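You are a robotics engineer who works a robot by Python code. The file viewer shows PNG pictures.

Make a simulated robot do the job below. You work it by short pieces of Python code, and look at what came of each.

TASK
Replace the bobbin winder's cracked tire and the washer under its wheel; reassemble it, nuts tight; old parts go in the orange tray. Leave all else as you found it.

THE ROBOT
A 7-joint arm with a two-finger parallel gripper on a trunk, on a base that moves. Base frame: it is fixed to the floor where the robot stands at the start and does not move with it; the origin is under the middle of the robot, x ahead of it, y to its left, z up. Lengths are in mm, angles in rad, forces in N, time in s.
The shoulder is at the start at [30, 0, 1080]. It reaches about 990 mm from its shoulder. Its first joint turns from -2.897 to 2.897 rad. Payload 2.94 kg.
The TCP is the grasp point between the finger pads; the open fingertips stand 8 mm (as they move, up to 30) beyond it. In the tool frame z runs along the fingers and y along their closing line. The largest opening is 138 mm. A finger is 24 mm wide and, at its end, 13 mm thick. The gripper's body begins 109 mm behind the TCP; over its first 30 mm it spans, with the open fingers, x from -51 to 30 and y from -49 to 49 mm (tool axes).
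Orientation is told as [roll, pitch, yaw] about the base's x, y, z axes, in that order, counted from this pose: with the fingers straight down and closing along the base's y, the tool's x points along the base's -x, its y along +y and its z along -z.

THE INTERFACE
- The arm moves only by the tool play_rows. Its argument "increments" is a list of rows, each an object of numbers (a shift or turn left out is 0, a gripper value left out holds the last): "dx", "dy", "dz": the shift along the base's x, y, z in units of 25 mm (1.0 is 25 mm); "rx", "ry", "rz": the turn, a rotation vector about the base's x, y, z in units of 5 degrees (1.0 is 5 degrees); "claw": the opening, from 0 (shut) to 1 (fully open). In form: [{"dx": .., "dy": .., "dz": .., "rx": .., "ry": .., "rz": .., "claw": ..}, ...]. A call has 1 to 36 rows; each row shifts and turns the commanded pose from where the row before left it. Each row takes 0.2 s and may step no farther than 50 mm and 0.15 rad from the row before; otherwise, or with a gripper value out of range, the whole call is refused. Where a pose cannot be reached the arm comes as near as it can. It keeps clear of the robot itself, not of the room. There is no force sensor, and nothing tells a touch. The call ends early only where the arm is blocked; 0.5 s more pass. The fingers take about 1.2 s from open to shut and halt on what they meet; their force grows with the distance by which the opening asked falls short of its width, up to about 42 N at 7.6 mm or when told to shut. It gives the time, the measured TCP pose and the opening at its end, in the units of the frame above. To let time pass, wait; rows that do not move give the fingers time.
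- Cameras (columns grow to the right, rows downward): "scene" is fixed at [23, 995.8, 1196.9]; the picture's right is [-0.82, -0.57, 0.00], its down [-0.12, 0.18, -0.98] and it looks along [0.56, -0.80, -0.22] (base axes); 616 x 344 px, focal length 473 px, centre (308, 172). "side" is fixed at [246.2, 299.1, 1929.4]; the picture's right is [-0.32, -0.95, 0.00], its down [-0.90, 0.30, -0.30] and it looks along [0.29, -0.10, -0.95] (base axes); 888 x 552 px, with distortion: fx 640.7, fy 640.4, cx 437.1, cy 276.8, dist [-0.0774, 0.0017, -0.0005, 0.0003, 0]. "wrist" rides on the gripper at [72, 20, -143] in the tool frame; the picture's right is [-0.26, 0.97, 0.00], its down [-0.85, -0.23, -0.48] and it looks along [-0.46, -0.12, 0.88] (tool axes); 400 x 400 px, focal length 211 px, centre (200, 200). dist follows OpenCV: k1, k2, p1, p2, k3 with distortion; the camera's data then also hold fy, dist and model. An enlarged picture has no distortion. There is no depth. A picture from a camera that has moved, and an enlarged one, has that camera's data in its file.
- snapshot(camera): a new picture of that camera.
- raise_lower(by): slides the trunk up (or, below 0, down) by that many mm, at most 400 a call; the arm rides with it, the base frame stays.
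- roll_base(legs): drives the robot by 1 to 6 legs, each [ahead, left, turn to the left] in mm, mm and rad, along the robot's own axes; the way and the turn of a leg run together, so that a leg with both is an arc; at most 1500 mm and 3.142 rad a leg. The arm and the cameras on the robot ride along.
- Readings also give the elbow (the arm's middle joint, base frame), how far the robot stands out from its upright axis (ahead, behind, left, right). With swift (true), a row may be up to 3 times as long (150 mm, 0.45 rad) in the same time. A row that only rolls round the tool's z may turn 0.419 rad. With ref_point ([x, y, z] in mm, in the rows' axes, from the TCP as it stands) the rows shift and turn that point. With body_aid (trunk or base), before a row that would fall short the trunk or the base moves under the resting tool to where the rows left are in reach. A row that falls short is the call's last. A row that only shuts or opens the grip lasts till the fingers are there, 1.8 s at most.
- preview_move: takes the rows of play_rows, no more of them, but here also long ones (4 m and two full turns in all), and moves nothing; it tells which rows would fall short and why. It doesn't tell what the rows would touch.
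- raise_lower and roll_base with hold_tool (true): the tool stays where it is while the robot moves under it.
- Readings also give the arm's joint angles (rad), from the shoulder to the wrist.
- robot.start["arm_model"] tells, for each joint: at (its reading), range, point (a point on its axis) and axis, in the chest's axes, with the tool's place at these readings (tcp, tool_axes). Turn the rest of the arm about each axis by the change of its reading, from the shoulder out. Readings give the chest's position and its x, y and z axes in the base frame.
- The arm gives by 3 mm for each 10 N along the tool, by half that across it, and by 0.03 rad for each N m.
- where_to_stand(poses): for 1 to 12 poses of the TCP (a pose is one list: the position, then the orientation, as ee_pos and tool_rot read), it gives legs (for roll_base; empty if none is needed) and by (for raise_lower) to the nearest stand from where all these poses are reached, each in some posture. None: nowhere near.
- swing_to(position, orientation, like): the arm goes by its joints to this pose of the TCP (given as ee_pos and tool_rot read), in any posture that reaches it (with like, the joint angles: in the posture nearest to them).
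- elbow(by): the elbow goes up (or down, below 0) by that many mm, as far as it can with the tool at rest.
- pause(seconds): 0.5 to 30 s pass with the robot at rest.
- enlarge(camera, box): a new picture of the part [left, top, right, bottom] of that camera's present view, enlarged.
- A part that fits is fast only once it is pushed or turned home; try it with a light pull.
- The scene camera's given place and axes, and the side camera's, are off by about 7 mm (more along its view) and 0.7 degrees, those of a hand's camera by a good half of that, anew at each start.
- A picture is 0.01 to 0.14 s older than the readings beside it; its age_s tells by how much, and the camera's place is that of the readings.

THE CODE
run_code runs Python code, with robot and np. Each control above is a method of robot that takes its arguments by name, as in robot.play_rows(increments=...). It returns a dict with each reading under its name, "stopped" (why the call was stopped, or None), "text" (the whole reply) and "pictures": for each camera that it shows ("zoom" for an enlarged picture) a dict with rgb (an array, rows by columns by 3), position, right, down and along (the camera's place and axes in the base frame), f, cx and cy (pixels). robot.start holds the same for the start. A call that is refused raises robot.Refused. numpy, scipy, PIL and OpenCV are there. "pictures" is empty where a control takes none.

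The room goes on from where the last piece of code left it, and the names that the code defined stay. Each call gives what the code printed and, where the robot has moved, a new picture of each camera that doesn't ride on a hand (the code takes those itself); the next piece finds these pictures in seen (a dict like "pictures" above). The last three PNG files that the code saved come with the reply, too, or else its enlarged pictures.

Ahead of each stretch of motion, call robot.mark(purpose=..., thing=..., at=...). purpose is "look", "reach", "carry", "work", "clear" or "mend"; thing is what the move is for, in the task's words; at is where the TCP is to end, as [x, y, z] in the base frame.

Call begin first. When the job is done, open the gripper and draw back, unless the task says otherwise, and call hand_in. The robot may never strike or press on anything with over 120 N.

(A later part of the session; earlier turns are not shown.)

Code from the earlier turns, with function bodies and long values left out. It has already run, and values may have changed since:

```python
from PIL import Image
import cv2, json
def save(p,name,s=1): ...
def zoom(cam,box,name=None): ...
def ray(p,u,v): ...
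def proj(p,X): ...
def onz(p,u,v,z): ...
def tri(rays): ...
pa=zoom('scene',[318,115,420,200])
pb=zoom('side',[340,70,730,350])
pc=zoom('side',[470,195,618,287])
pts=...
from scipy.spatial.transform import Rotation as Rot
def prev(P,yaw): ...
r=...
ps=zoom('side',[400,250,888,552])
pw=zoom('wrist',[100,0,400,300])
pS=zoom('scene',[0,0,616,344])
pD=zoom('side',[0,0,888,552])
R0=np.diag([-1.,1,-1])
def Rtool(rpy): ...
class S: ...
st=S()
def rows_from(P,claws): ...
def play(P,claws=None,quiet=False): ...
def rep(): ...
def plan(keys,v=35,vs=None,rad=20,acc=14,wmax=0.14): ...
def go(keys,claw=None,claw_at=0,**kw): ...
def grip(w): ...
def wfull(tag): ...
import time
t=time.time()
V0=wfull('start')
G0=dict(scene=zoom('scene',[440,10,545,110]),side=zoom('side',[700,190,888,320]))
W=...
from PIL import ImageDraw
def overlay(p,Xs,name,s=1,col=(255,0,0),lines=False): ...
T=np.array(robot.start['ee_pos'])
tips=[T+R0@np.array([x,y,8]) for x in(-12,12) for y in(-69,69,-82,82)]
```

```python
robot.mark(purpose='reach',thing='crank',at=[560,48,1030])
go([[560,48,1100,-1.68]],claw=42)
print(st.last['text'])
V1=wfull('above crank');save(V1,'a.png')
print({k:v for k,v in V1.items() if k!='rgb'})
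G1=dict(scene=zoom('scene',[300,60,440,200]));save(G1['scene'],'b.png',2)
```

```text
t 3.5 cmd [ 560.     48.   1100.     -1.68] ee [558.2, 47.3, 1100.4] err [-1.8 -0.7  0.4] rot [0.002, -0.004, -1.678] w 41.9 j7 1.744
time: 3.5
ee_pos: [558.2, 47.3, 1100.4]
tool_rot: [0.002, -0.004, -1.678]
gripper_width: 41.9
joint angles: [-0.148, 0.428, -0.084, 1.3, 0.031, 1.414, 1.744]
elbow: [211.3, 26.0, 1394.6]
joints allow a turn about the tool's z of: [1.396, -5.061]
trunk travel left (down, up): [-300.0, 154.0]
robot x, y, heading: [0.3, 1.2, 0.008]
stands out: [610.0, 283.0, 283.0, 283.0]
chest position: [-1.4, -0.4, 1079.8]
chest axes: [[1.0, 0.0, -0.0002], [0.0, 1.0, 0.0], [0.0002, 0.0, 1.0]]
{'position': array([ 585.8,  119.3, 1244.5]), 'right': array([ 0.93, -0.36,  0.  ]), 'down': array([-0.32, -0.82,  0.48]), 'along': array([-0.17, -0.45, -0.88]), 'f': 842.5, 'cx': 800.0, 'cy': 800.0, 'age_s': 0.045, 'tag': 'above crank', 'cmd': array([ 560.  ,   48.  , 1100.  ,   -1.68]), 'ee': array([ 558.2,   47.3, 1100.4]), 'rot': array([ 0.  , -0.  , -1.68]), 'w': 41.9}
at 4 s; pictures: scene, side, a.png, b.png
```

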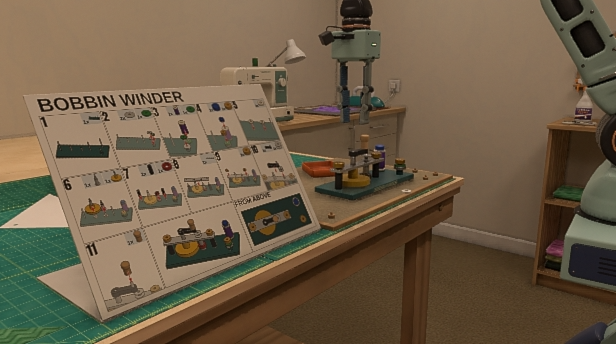

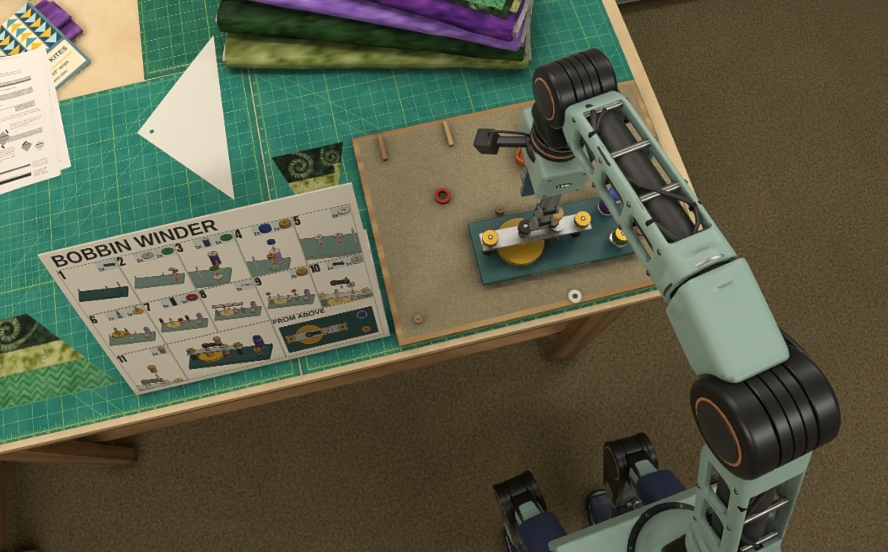

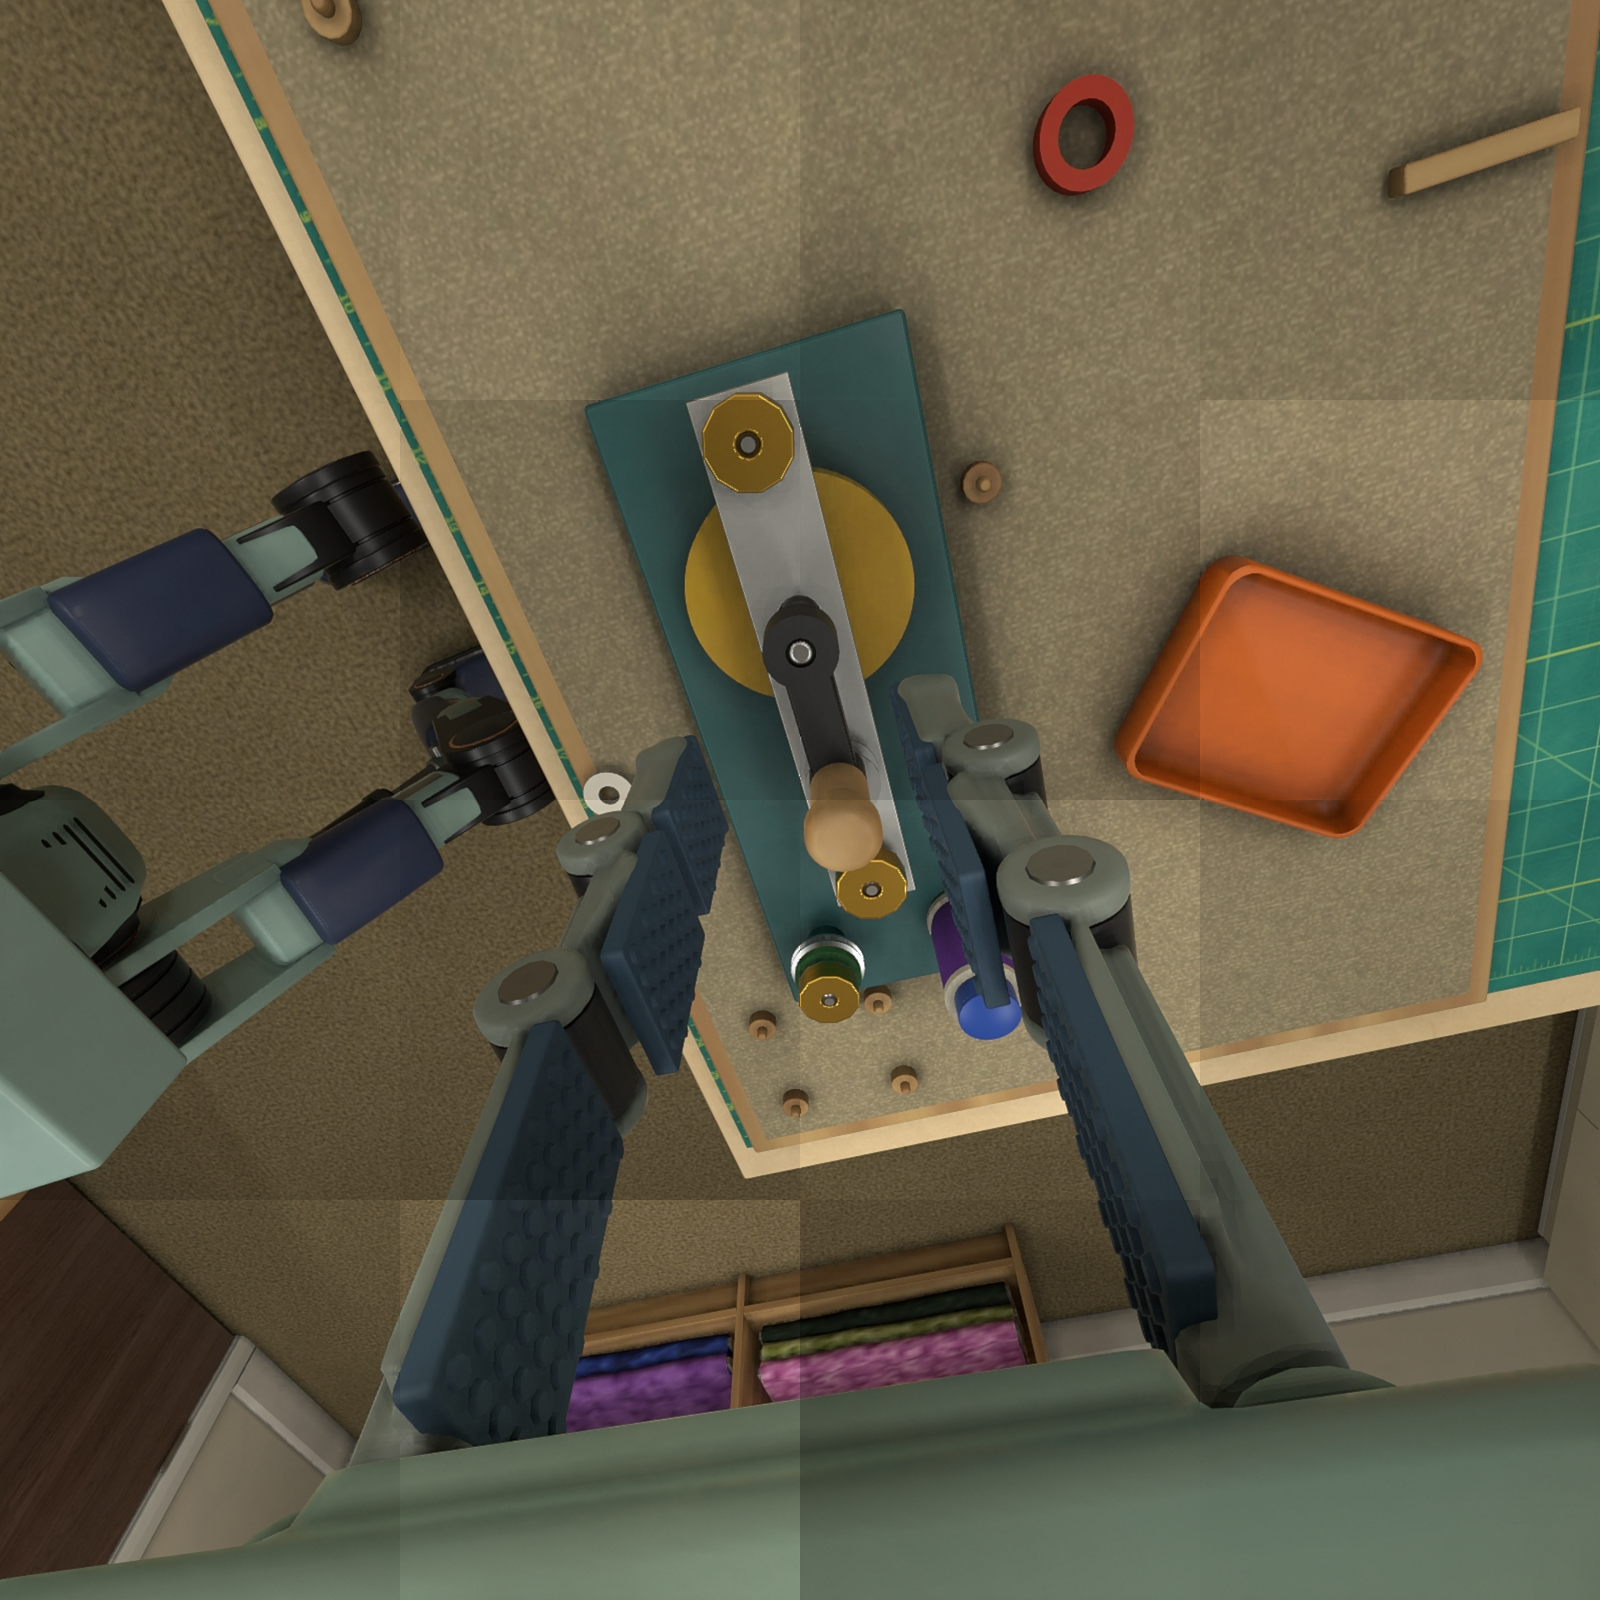

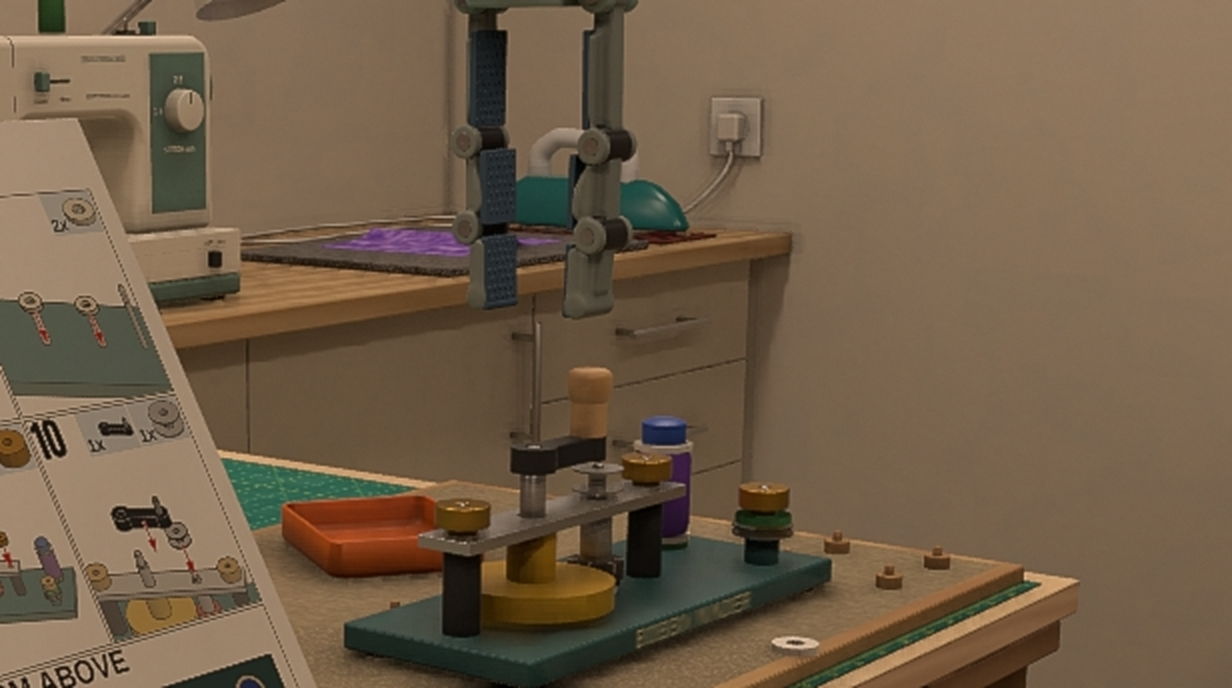

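```python
from scipy.ndimage import map_coordinates,gaussian_filter1d,gaussian_filter
from scipy.optimize import least_squares
def samp(p,X):
    uv=proj(p,X.reshape(-1,3))-0.5
    out=np.stack([map_coordinates(p['rgb'][:,:,c].astype(np.float32),[uv[:,1],uv[:,0]],order=1,mode='nearest') for c in range(3)],-1)
    return out.reshape(X.shape[:-1]+(3,))
def rect(p,C,half,n=300):
    """view from above: up = +x, left = +y"""
    g=(np.arange(n)+0.5)/n*2*half-half
    X=np.stack([C[0]-g[:,None]+0*g[None,:],C[1]-g[None,:]+0*g[:,None],np.full((n,n),C[2])],-1)
    uv=(proj(p,X.reshape(-1,3))-0.5).reshape(n,n,2).astype(np.float32)
    return cv2.remap(p['rgb'],uv[...,0],uv[...,1],cv2.INTER_CUBIC)
def fitc(p,C,r,search=1.0,arcs=None,pol=0,fixr=False,it=3,n=90):
    C=np.array(C,float).copy()
    th=np.linspace(0,2*np.pi,n,endpoint=False) if arcs is None else np.concatenate([np.radians(np.linspace(a,b,max(6,int(abs(b-a)/360*n*1.5)))) for a,b in arcs])
    e=np.stack([np.cos(th),np.sin(th),0*th],-1)
    px=np.linalg.norm(C-p['position'])/p['f']
    for k in range(it):
        s=np.arange(-search,search+1e-6,px/4)
        I=samp(p,C+e[:,None,:]*(r+s)[None,:,None])
        g=gaussian_filter1d(I,3,axis=1,order=1,mode='nearest')
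        m=np.linalg.norm(g,axis=2) if pol==0 else pol*g.sum(2)
        j=np.argmax(m,1);w=np.clip(m[np.arange(len(th)),j],1e-3,None);w=np.minimum(w/np.median(w),1.2)
        E=C[:2]+e[:,:2]*(r+s[j])[:,None]
        f=lambda q:(np.linalg.norm(E-q[:2],axis=1)-(r if fixr else q[2]))*w
        q=least_squares(f,[C[0],C[1],r],loss='cauchy',f_scale=px*0.5);C[:2]=q.x[:2]
        if not fixr:r=q.x[2]
        search=max(search*0.6,px*2)
    return dict(C=C,r=r,E=E,res=float(np.median(np.abs(f(q.x)))),uv=proj(p,C),p=p)
def tile(F,half=None,n=260,label=''):
    half=half or F['r']*1.6+1.5;C=F['C'];im=Image.fromarray(rect(F['p'],C,half,n));d=ImageDraw.Draw(im)
    to=lambda x,y:((C[1]-y+half)/(2*half)*n,(C[0]-x+half)/(2*half)*n)
    for t in np.linspace(0,2*np.pi,36,endpoint=False):
        u,v=to(C[0]+F['r']*np.cos(t),C[1]+F['r']*np.sin(t));d.point([(u,v),(u-1,v),(u,v-1),(u-1,v-1)],fill=(255,0,255))
    d.text((2,2),label+' r%.2f e%.2f'%(F['r'],F['res']),fill=(0,255,255));return im
def montage(ims,name,cols=5):
    w=max(i.width for i in ims);h=max(i.height for i in ims);M=Image.new('RGB',(w*min(cols,len(ims)),h*((len(ims)+cols-1)//cols)))
    for k,i in enumerate(ims):M.paste(i,(w*(k%cols),h*(k//cols)))
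    M.save(name)
def crop(p,u,v,half,n=300,grid=True,label=''):
    im=Image.fromarray(p['rgb']).transform((n,n),Image.EXTENT,(u-half,v-half,u+half,v+half),Image.BICUBIC);d=ImageDraw.Draw(im)
    if grid:
        d.line([n/2-12,n/2,n/2-4,n/2],fill=(255,0,255));d.line([n/2+4,n/2,n/2+12,n/2],fill=(255,0,255));d.line([n/2,n/2-12,n/2,n/2-4],fill=(255,0,255));d.line([n/2,n/2+4,n/2,n/2+12],fill=(255,0,255))
    d.text((2,2),label+' %.1f,%.1f'%(u,v),fill=(0,255,255));return im
for V in (V0,V1):
    Rt=Rtool(V['rot']);print(Rt.T@(V['position']-V['ee']),np.round(np.array([Rt.T@V[k] for k in('right','down','along')]),4).tolist())
OBS={}  # (view name, feature) -> fit
VW={'V0':V0,'V1':V1,'pa':pa,'pb':pb,'pc':pc}
def add(vn,fn,uv,z,r,**kw):
    p=VW[vn];F=fitc(p,onz(p,uv[0],uv[1],z),r,**kw);OBS[(vn,fn)]=F;return tile(F,label=vn+' '+fn)
ims=[add('V1','nutL',(748,444),990,2.2,pol=-1,search=0.7),add('V1','nutR',(872,890),990,2.0,pol=-1,search=0.7),add('V1','nutT',(829,1000),970,2.0,pol=-1,search=0.7),add('V1','shaft',(800,652),1010,3.1,pol=-1,search=0.7),
add('V1','washer',(609,795),918,4.5,pol=1),add('V1','tire',(1087,133),924,15,search=1.5),
add('V0','nutR',(1283,964),990,2.0,pol=-1,search=0.9),add('V0','nutT',(1112,895),970,2.0,pol=-1,search=0.9),add('V0','washer',(1290,660),918,4.5,pol=1),
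add('pc','nutL',(195/1.6,403/1.6),990,2.0,pol=-1,search=0.7),add('pc','nutR',(1079/1.6,222/1.6),990,2.0,pol=-1,search=0.7),add('pc','shaft',(529/1.6,294/1.6),1010,3.0,pol=-1,search=0.7),
add('pb','nutT',(974/1.6,514/1.6),970,2,pol=-1),add('pb','washer',(824/1.6,708/1.6),918,4.5,pol=1),add('pb','tire',(417/1.6,398/1.6),924,15,search=1.5)]
montage(ims,'a.png')
```

```text
[  73.4   21.7 -144.3] [[-0.2621, 0.9651, 0.0016], [-0.8492, -0.2299, -0.4753], [-0.4584, -0.126, 0.8798]]
[  73.96   20.03 -144.36] [[-0.2598, 0.9656, -0.0008], [-0.8495, -0.229, -0.4754], [-0.4592, -0.1227, 0.8798]]
at 4 s; pictures: a.png
```

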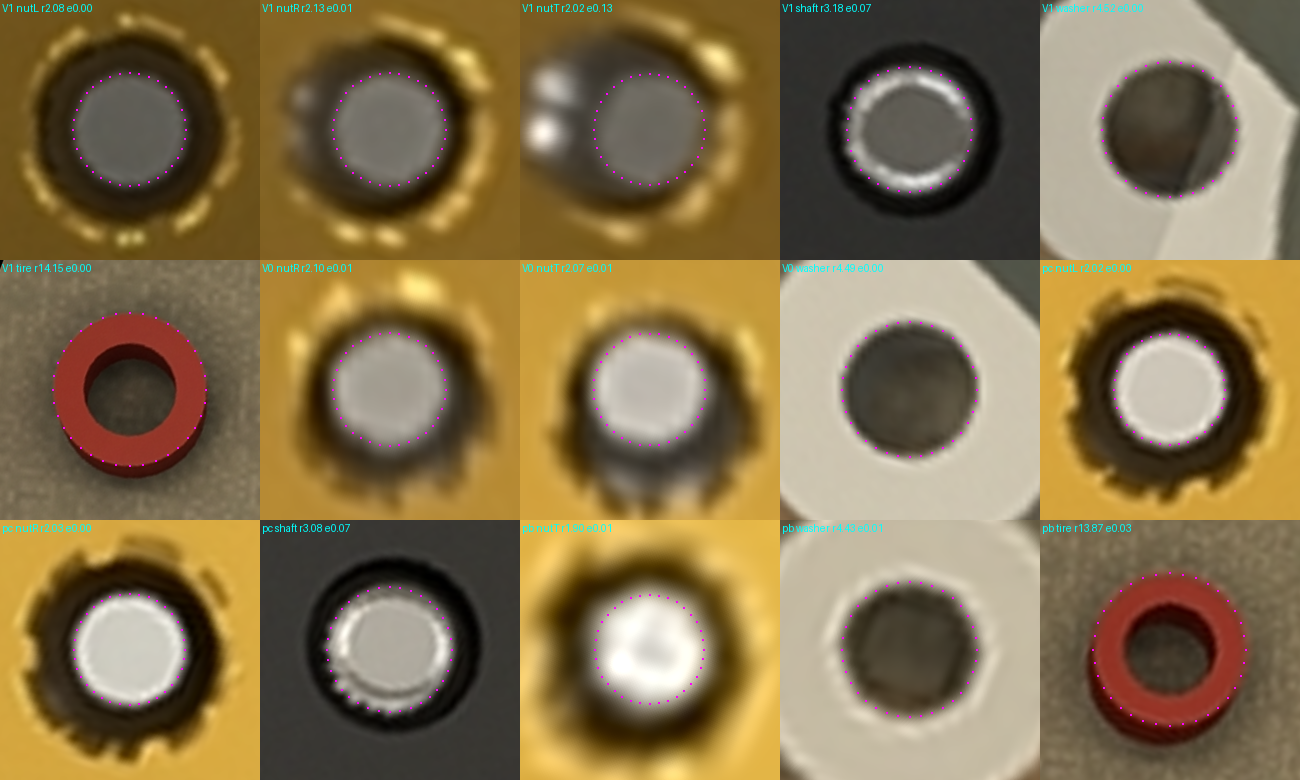

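```python
def toolcam(V):
    Rt=Rtool(V['rot']);Pm=np.array([[0,1,0],[0,0,1],[1,0,0.]])
    q=dict(V);q['position']=Pm@np.array([73.7,20.8,-144.3])
    for k,a in zip(('right','down','along'),([-0.2598,0.9656,-0.0008],[-0.8495,-0.229,-0.4754],[-0.4592,-0.1227,0.8798])): q[k]=Pm@np.array(a)
    return q
DISC={}
def disc(vn,name,uv,r=4.2):
    q=toolcam(VW[vn]);F=fitc(q,onz(q,uv[0],uv[1],15),r,search=1.2);DISC[(vn,name)]=F['uv'];print(vn,name,F['C'],F['r']);return tile(F,label=vn+name)
ims=[disc('V1','d-',(598,831)),disc('V1','d+',(989,737)),disc('V1','m-',(528,983)),disc('V1','m+',(1060,865)),disc('V0','d-',(288,967)),disc('V0','d+',(1370,716)),disc('V0','m-',(101,1183))]
for fn,uv in dict(pegD=(982,482),pegC=(762,1026),pegB=(796,1104),pegA=(905,1080),pegF=(878,1001)).items(): ims.append(add('V1',fn,uv,921,7.8,search=1.2))
for fn,uv in dict(pegC=(961,765),pegB=(836,785),pegA=(856,890),pegF=(972,872)).items(): ims.append(add('V0',fn,uv,921,7.8,search=1.2))
for fn,uv in dict(pegD=(592,443),pegC=(1067,607),pegB=(1167,583),pegA=(1129,484),pegF=(1030,507),pegE=(342,778)).items(): ims.append(add('pb',fn,np.array(uv)/1.6,921,7.8,search=1.2))
montage(ims,'a.png',6)
G1['sc2']=zoom('scene',[322,75,402,135]);save(G1['sc2'],'b.png',2)
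```

```text
V1 d- [-29.07 -25.82  15.  ] 4.027677170611164
V1 d+ [ 35.05 -25.75  15.  ] 3.9864904296709804
V1 m- [-30.05 -62.7   15.  ] 3.9544377958435146
V1 m+ [ 36.05 -62.54  15.  ] 3.955897497015289
V0 d- [-73.64 -45.83  15.  ] 4.052211796739139
V0 d+ [ 79.7  -45.45  15.  ] 4.016259644742236
V0 m- [-74.72 -82.63  15.  ] 4.032146478941503
at 4 s; pictures: a.png, b.png
```

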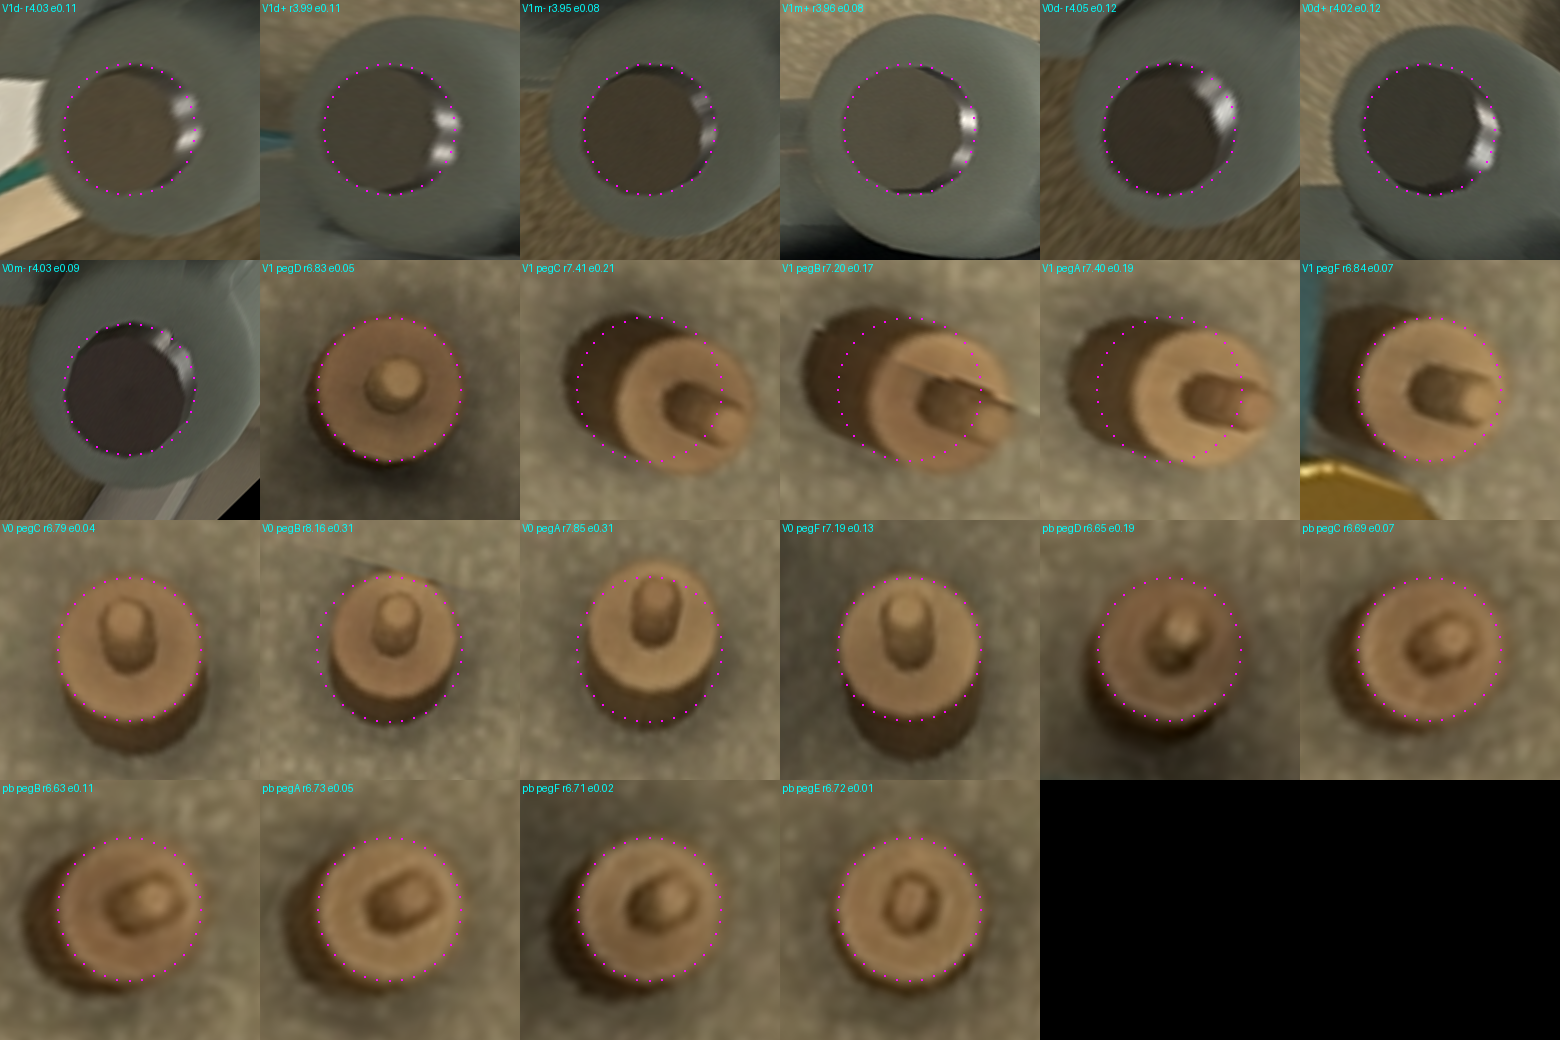

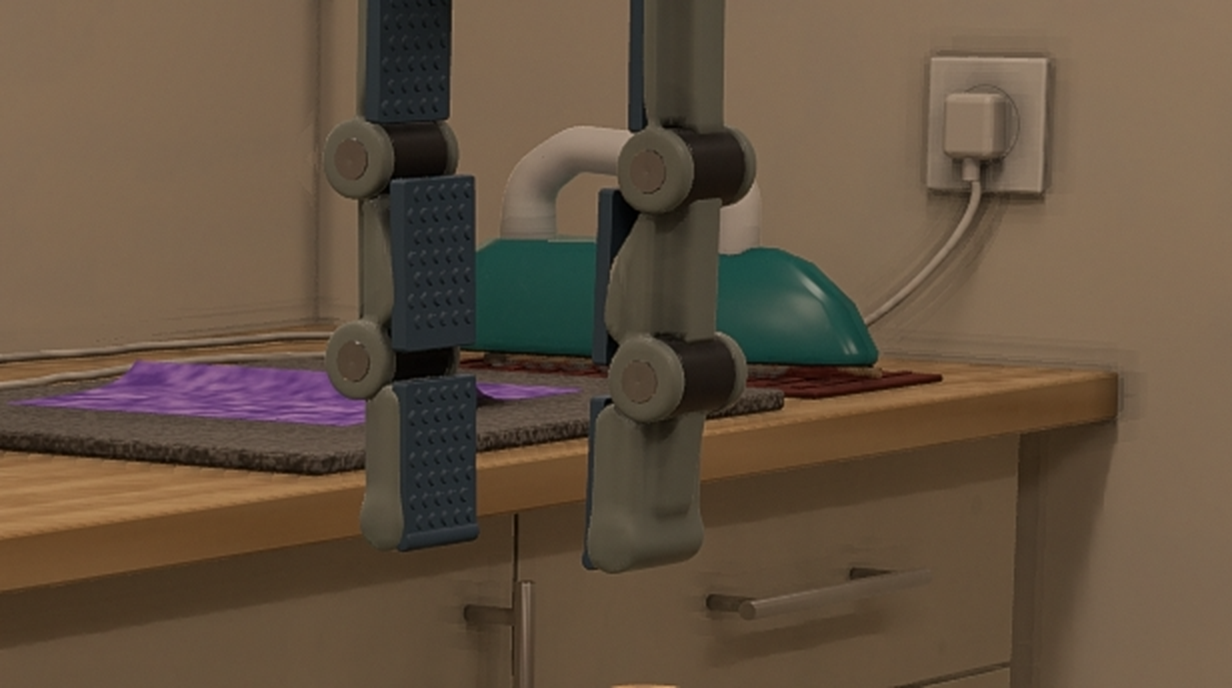

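```python
SZ={'scene':(616,344),'side':(888,552),'wrist':(400,400)}
def stitch(cam,box,k=6,tag=None):
    Wd,Hh=SZ[cam];tw,th=Wd/k,Hh/k
    nx=max(1,int(np.ceil((box[2]-box[0]-2)/(tw-2)-1e-6)));ny=max(1,int(np.ceil((box[3]-box[1]-2)/(th-2)-1e-6)))
    xs=np.linspace(box[0],max(box[0],box[2]-tw),nx);ys=np.linspace(box[1],max(box[1],box[3]-th),ny)
    T=[zoom(cam,[float(x),float(y),float(x+tw),float(y+th)]) for y in ys for x in xs]
    f=T[0]['f'];lo=np.min([[-t['cx']/t['f'],-t['cy']/t['f']] for t in T],0);hi=np.max([[(t['rgb'].shape[1]-t['cx'])/t['f'],(t['rgb'].shape[0]-t['cy'])/t['f']] for t in T],0)
    w,h=((hi-lo)*f).round().astype(int);cx,cy=-lo*f;acc=np.zeros((h,w,3),np.float32);wt=np.zeros((h,w),np.float32)
    for t in T:
        s=f/t['f'];M=np.array([[s,0,cx-s*t['cx']+0.5*s-0.5],[0,s,cy-s*t['cy']+0.5*s-0.5]])
        hh,ww=t['rgb'].shape[:2];m=(np.minimum(np.minimum(np.arange(ww)+.5,ww-.5-np.arange(ww))[None,:],np.minimum(np.arange(hh)+.5,hh-.5-np.arange(hh))[:,None]).clip(0,30)**2).astype(np.float32)
        mw=cv2.warpAffine(m,M,(w,h));acc+=cv2.warpAffine(t['rgb'].astype(np.float32),M,(w,h),flags=cv2.INTER_CUBIC,borderMode=cv2.BORDER_REPLICATE)*mw[...,None];wt+=mw
    p=dict(T[0]);p.update(rgb=(acc/np.maximum(wt,1e-6)[...,None]).clip(0,255).astype(np.uint8),f=f,cx=cx,cy=cy,cam=cam,tag=tag,cmd=st.cmd.copy(),ee=np.array(st.last['ee_pos']),rot=np.array(st.last['tool_rot']),w=st.last['gripper_width'])
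    return p
S1=stitch('scene',[295,85,465,215]);save(S1,'b.png',1.5);VW['S1']=S1;print(S1['rgb'].shape,S1['f'])
ims=[]
for k,d in {('V1','pegC'):(-1.5,-3.9),('V1','pegB'):(-1.3,-3.0),('V1','pegA'):(-.8,-3.2),('V0','pegB'):(1.57,-.56),('V0','pegA'):(2.6,-.3),('V0','pegF'):(.5,0)}.items():
    OBS[k]=fitc(VW[k[0]],OBS[k]['C']+[d[0],d[1],0],6.8,search=0.6,fixr=True);ims.append(tile(OBS[k],label=str(k)))
montage(ims,'a.png',6)
```

```text
(780, 1020, 3) 2834.5
at 4 s; pictures: b.png, a.png
```

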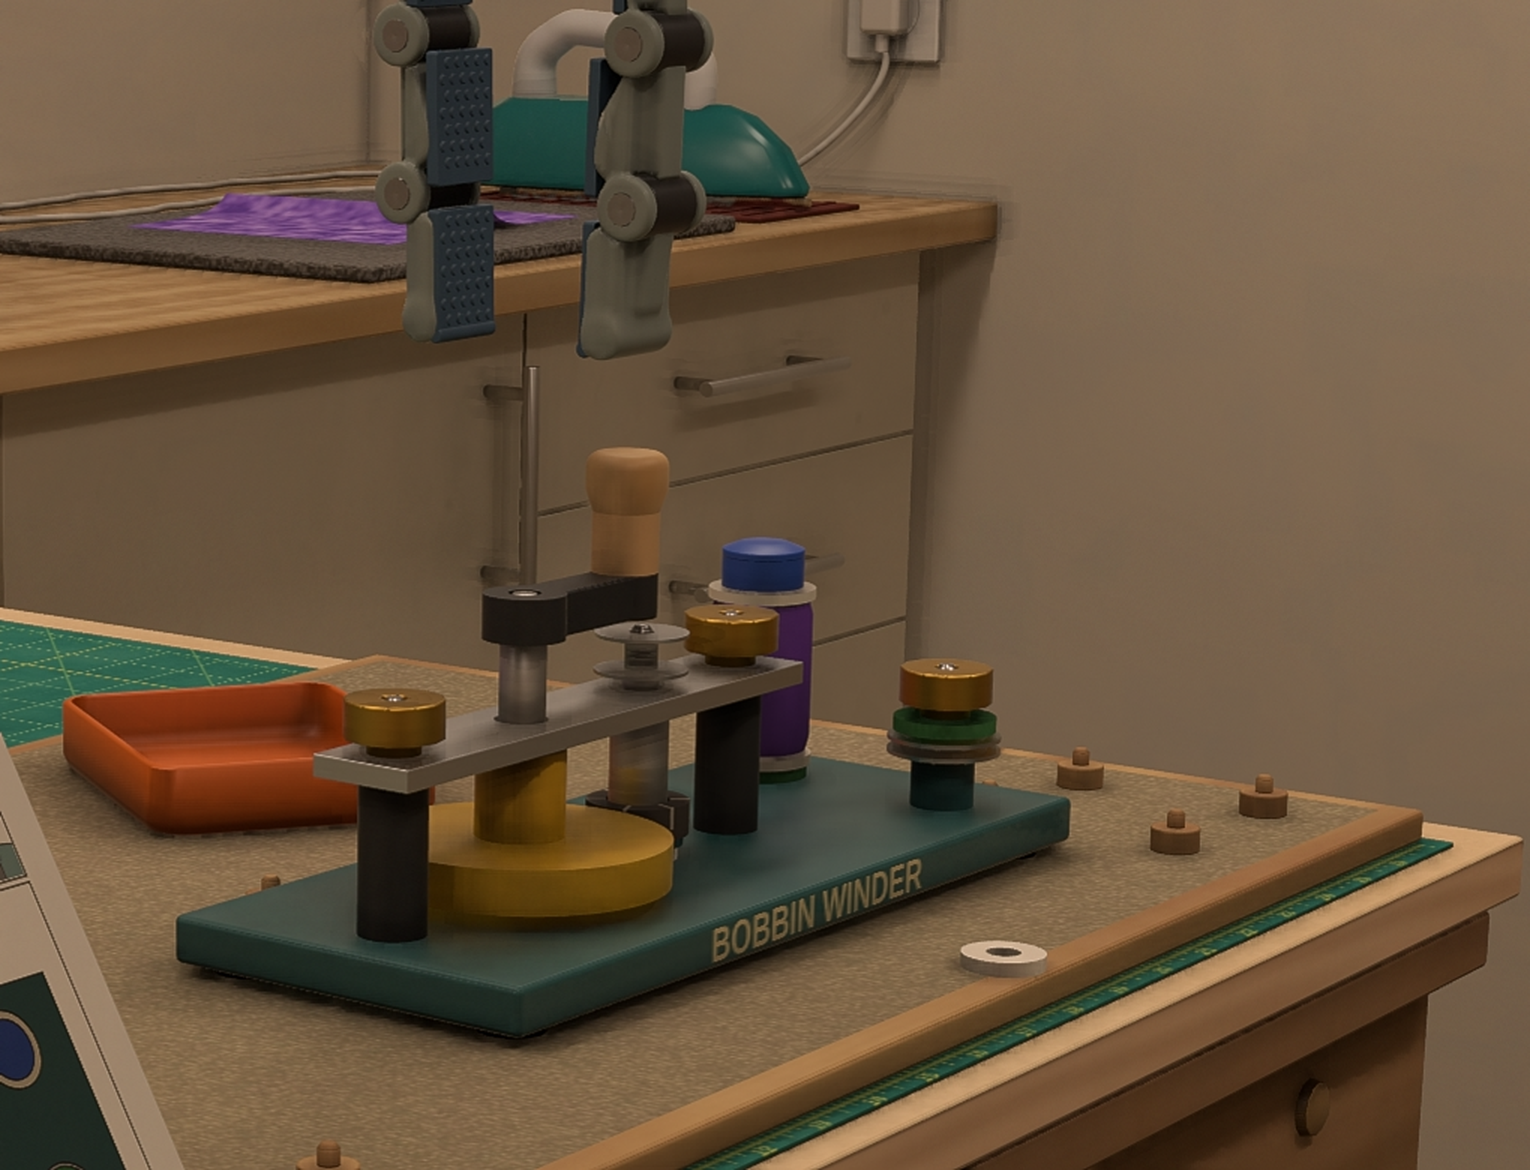

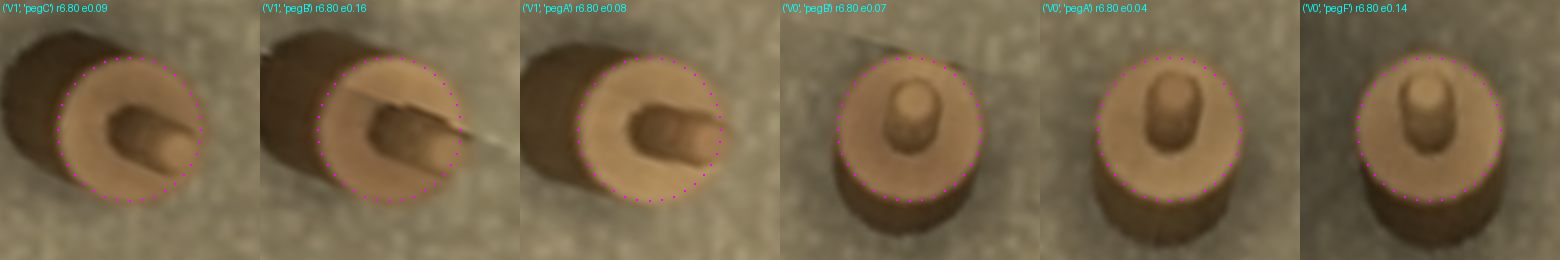

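```python
VW['G0']=G0['scene'];VW['G0d']=G0['side']
MAN={}
for k,uv in dict(nutL=(394,696),nutR=(731,610),nutT=(946,665),shaft=(524,592),washer=(1004,952),pegA=(1081,767),pegB=(1264,795),pegC=(1176,830),barFL=(409,771),barBL=(314,754),barFR=(802,662)).items(): MAN[('S1',k)]=np.array(uv)/1.5
for k,uv in {'d+':(396,191),'d-':(621,210),'m+':(394,35),'m-':(628,44)}.items(): MAN[('S1',k)]=np.array(uv)/1.5
for k,uv in dict(barFL=(130,531),barBL=(89,372),barFR=(1163,319)).items(): MAN[('pc',k)]=np.array(uv)/1.6
for k,uv in dict(barFL=(687,404),barBL=(788,373),barBR=(915,889)).items(): MAN[('V1',k)]=np.array(uv,float)
for k,uv in dict(barFR=(1231,912),barBR=(1232,974)).items(): MAN[('V0',k)]=np.array(uv,float)
for k,uv in {'d+':(496/2,511/2),'m+':(503/2,385/2)}.items(): MAN[('G0',k)]=np.array(uv,float)
for k,uv in {'d+':(209/1.5,650/1.5),'m+':(291/1.5,598/1.5)}.items(): MAN[('G0d',k)]=np.array(uv,float)
montage([crop(VW[k[0]],*uv,15,240,label=k[0]+k[1]) for k,uv in MAN.items()],'a.png',7)
```

```text
at 4 s; pictures: a.png
```

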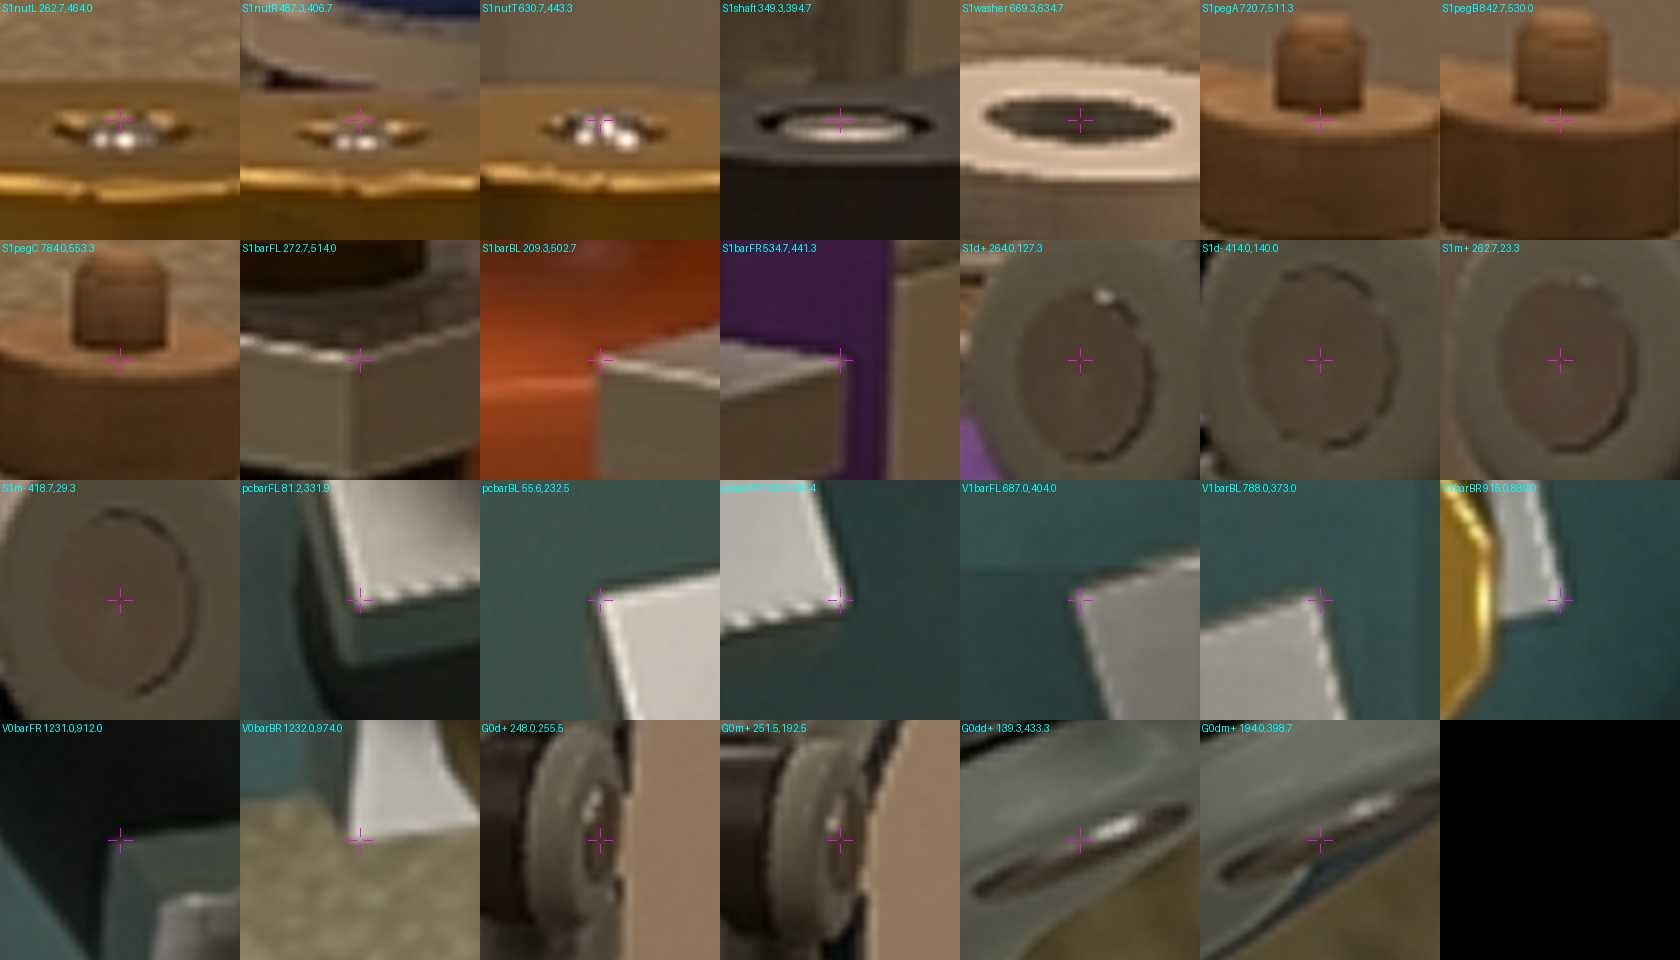

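```python
cor={('S1','nutL'):(.2,.5),('S1','nutR'):(.1,.9),('S1','nutT'):(.2,-.2),('S1','shaft'):(.6,.6),('S1','washer'):(-.2,0),('S1','pegA'):(0,-1.7),('S1','pegB'):(.1,-1.8),('S1','pegC'):(0,-2),('S1','barFL'):(-.9,0),('S1','barBL'):(-.4,-.2),('S1','barFR'):(.6,-.3),('S1','d+'):(.5,1.7),('S1','d-'):(.2,-.2),('S1','m+'):(.6,.6),('S1','m-'):(0,.3),('pc','barFL'):(-.3,.6),('pc','barBL'):(-.3,-.2),('pc','barFR'):(.3,.3),('V1','barFL'):(-.4,-.4),('V1','barBL'):(0,-1),('V1','barBR'):(.2,.8),('V0','barFR'):(-1.2,-.7),('V0','barBR'):(-1.2,0),('G0','d+'):(0,-.5),('G0','m+'):(.2,0),('G0d','d+'):(0,1.2),('G0d','m+'):(.2,-.6)}
UV={k:MAN[k]+np.array(cor[k]) for k in MAN}
UV.update({k:F['uv'] for k,F in OBS.items()});UV.update(DISC)
CAM={'V0':('wrist','V0'),'V1':('wrist','V1'),'S1':('scene','V1'),'G0':('scene','V0'),'G0d':('side','V0'),'pb':('side',None),'pc':('side',None)}
M0=dict(c=np.array([73.7,20.8,-144.3]),R=np.array([[-0.2598,0.9656,-0.0008],[-0.8495,-0.229,-0.4754],[-0.4592,-0.1227,0.8798]]))
U,_,Vt=np.linalg.svd(M0['R']);M0['R']=U@Vt
def axes(p):
    U,_,Vt=np.linalg.svd(np.array([p['right'],p['down'],p['along']]));return U@Vt
FX0={'scene':(np.array(S1['position']),axes(S1)),'side':(np.array(pb['position']),axes(pb))}
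rv=lambda v:Rot.from_rotvec(v).as_matrix()
PTS={}
def BA(verbose=True,sig_t=0.8,sig_r=0.002):
    poses=sorted({c[1] for c in CAM.values() if c[1]})
    names=sorted({k[1] for k in UV if k[1] not in('d+','d-','m+','m-')})
    names=[n for n in names if sum(1 for k in UV if k[1]==n)>=2]
    for n in names:
        if n not in PTS: PTS[n]=tri([ray(VW[k[0]],*UV[k]) for k in UV if k[1]==n])[0]
    x=[np.zeros(18),[14,33-21,1,-40]]+[np.array([0,0,0,0,0,0,0,-20.]) for p in poses]+[PTS[n] for n in names];x=np.concatenate(x).astype(float)
    def unpack(x):
        fx={c:(FX0[c][0]+x[6*i:6*i+3],FX0[c][1]@rv(x[6*i+3:6*i+6]/1000).T) for i,c in enumerate(('scene','side'))}
        mt=(M0['c']+x[12:15],M0['R']@rv(x[15:18]/1000).T);g=x[18:22];T={}
        for i,p in enumerate(poses):
            q=x[22+8*i:30+8*i];T[p]=(VW[p]['ee']+q[:3],rv(q[3:6]/1000)@Rtool(VW[p]['rot']),VW[p]['w']/2+g[1]+q[6],q[7])
        o=22+8*len(poses);return fx,mt,g,T,{n:x[o+3*i:o+3*i+3] for i,n in enumerate(names)}
    keys=[k for k in UV if k[1] in names or k[1] in('d+','d-','m+','m-')]
    def res(x,det=False):
        fx,mt,g,T,P=unpack(x);r=[]
        for k in keys:
            c,pn=CAM[k[0]];p=VW[k[0]]
            if c=='wrist': t,R=T[pn][:2];o,A=t+R@mt[0],mt[1]@R.T
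            else:o,A=fx[c]
            if k[1] in P:X=P[k[1]]
            else:
                t,R,y,z=T[pn];m=k[1][0]=='m';s=1 if k[1][1]=='+' else -1
                X=t+R@np.array([g[0],s*(y+m*g[2]),z+m*g[3]])
            d=A@(X-o);r.append((np.array([p['cx'],p['cy']])+p['f']*d[:2]/d[2]-UV[k])/0.4)
        if det:return r
        pr=[x[0:3]/6,x[3:6]/9,x[6:9]/6,x[9:12]/9,x[12:15]/4,x[15:18]/5,[(g[0]-14)/2]]
        for i,p in enumerate(poses):
            q=x[22+8*i:30+8*i];pr+=[q[:3]/sig_t,q[3:6]/1000/sig_r,[q[6]/0.12,(q[7]+20)/30]]
        return np.concatenate(r+pr)
    s=least_squares(res,x,loss='soft_l1',f_scale=2.5,x_scale='jac');fx,mt,g,T,P=unpack(s.x);PTS.update(P)
    st.fx,st.mt,st.g,st.T=fx,mt,g,T
    if verbose:
        print('scene',s.x[:6],'side',s.x[6:12],'mount',mt[0],s.x[15:18],'g',g)
        for i,p in enumerate(poses):print(p,'tcp',T[p][0],'vs read',s.x[22+8*i:28+8*i],'vs cmd',T[p][0]-VW[p]['cmd'][:3],'zd %.2f'%T[p][3])
        for n in names:print(n,P[n])
        rr=res(s.x,True);print('rms px',np.sqrt(np.mean(np.square(rr)))*0.4,[(k,(r*0.4).round(1).tolist()) for k,r in zip(keys,rr) if np.abs(r).max()>2])
    return s
s=BA()
C=np.linalg.inv(s.jac.T@s.jac);print('sd',np.sqrt(np.diag(C))[:22])
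```

```text
scene [ 0.13 -3.93  6.66  3.76 -2.16  2.04] side [-2.73  0.07  0.35 -1.22 -1.84  3.33] mount [  76.94   19.03 -141.1 ] [-1.85  1.78  0.2 ] g [ 13.79  13.68   1.07 -39.84]
V0 tcp [ 355.11 -201.48 1128.49] vs read [-0.39  0.42  0.19 -0.15  0.23  0.72] vs cmd [-0.39  0.42  0.19] zd -34.47
V1 tcp [ 558.64   46.95 1100.09] vs read [ 0.44 -0.35 -0.31 -0.29 -0.34 -0.14] vs cmd [-1.36 -1.05  0.09] zd -12.99
barBL [581.13 116.19 978.89]
barBR [561.99 -61.86 979.7 ]
barFL [551.78 119.2  978.79]
barFR [533.3  -59.84 977.07]
nutL [564.97 104.03 993.3 ]
nutR [548.85 -46.68 993.82]
nutT [ 511.48 -106.96  973.35]
pegA [ 514.82 -216.62  924.  ]
pegB [ 455.24 -211.94  923.76]
pegC [ 459.88 -154.3   923.67]
pegD [631.79  57.08 923.68]
pegF [ 519.6  -158.99  923.83]
shaft [ 559.08   49.91 1012.05]
tire [687.02 141.59 924.91]
washer [448.67  -8.27 920.47]
rms px 0.8067063784006548 [(('S1', 'barFR'), [-0.4, 5.2]), (('pc', 'barFR'), [1.2, 0.4]), (('V0', 'barFR'), [1.4, 6.8])]
sd [2.33 3.32 3.61 2.05 1.64 1.61 1.74 1.91 3.47 1.72 1.64 1.46 0.96 0.14 3.21 0.73 1.22 0.58 0.87 0.18 0.06 0.13]
at 4 s; pictures: none, as the robot has not moved
```

```python
UV.pop(('V0','barFR'));s=BA()
def tc(p,cam=None,pose=None):
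    cam=cam or p.get('cam','wrist');q=dict(p)
    if cam=='wrist':
        t,R=pose if pose is not None else (p['ee'],Rtool(p['rot']));o,A=t+R@st.mt[0],st.mt[1]@R.T;q['t'],q['R']=t,R
    else:o,A=st.fx[cam]
    q.update(position=o,right=A[0],down=A[1],along=A[2]);return q
def elev(p,C,z0,z1,half=25,s=12):
    """side elevation through the vertical line at C, with a ruler"""
    d=np.array([C[0],C[1],0])-p['position'];d[2]=0;d/=np.linalg.norm(d);e=np.array([d[1],-d[0],0])
    a=(np.arange(int(2*half*s))+.5)/s-half;z=z1-(np.arange(int((z1-z0)*s))+.5)/s
    X=np.array([C[0],C[1],0])+a[None,:,None]*e+z[:,None,None]*np.array([0,0,1.])
    uv=(proj(p,X.reshape(-1,3))-.5).reshape(X.shape[:2]+(2,)).astype(np.float32)
    im=cv2.remap(p['rgb'],uv[...,0],uv[...,1],cv2.INTER_CUBIC);im=Image.fromarray((255*(im/255.)**0.7).astype(np.uint8));D=ImageDraw.Draw(im)
    for zz in range(int(np.ceil(z0)),int(z1)+1):
        y=(z1-zz)*s;L=14 if zz%5==0 else 6;D.line([0,y,L,y],fill=(0,255,255));D.line([im.width-L,y,im.width,y],fill=(0,255,255))
        if zz%5==0:
            D.text((16,y-5),str(zz),fill=(0,255,255))
            for aa in range(-int(half)//5*5,int(half)+1,5):
                x=(aa+half)*s;D.ellipse([x-1,y-1,x+1,y+1],fill=(255,0,255) if aa==0 else (0,255,255))
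    return im
S1c=tc(S1);V1c=tc(V1,pose=st.T['V1'][:2])
t,R,y,zd=st.T['V1']
ax=(PTS['nutL']-PTS['nutR'])[:2];print(np.linalg.norm(ax),np.arctan2(ax[1],ax[0])-np.pi/2,np.linalg.norm((PTS['nutL']-PTS['shaft'])[:2]));ax/=np.linalg.norm(ax)
spin=PTS['shaft'][:2]-ax*55
montage([elev(S1c,PTS['shaft'],920,1020,22,9),elev(S1c,spin,920,1020,22,9),elev(S1c,PTS['nutL'],920,1020,22,9),elev(S1c,t+R@[0,21,0],1055,1125,22,9)],'a.png')
```

```text
scene [ 0.44 -3.32  7.43  4.74 -1.91  1.53] side [-2.72  0.11  0.5  -0.93 -1.73  3.19] mount [  76.99   19.04 -140.74] [-1.76  2.17  0.28] g [ 13.89  13.67   1.06 -39.86]
V0 tcp [ 355.11 -201.52 1128.41] vs read [-0.39  0.38  0.11 -0.4   0.48  0.59] vs cmd [-0.39  0.38  0.11] zd -34.10
V1 tcp [ 558.63   46.97 1100.16] vs read [ 0.43 -0.33 -0.24 -0.29 -0.55  0.04] vs cmd [-1.37 -1.03  0.16] zd -12.61
barBL [581.14 116.38 978.57]
barBR [561.97 -61.96 978.93]
barFL [551.79 119.39 978.47]
barFR [532.73 -58.58 979.05]
nutL [564.98 104.21 992.97]
nutR [548.87 -46.7  993.19]
nutT [ 511.43 -107.03  972.7 ]
pegA [ 514.77 -216.78  923.25]
pegB [ 455.15 -212.08  923.03]
pegC [ 459.79 -154.38  922.98]
pegD [631.83  57.26 923.27]
pegF [ 519.56 -159.12  923.02]
shaft [ 559.08   50.06 1011.69]
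tire [687.05 141.8  924.61]
washer [448.61  -8.27 919.86]
rms px 0.16263395437398184 []
151.7630074515909 -0.1063318978046004 54.462828072248456
at 4 s; pictures: a.png
```

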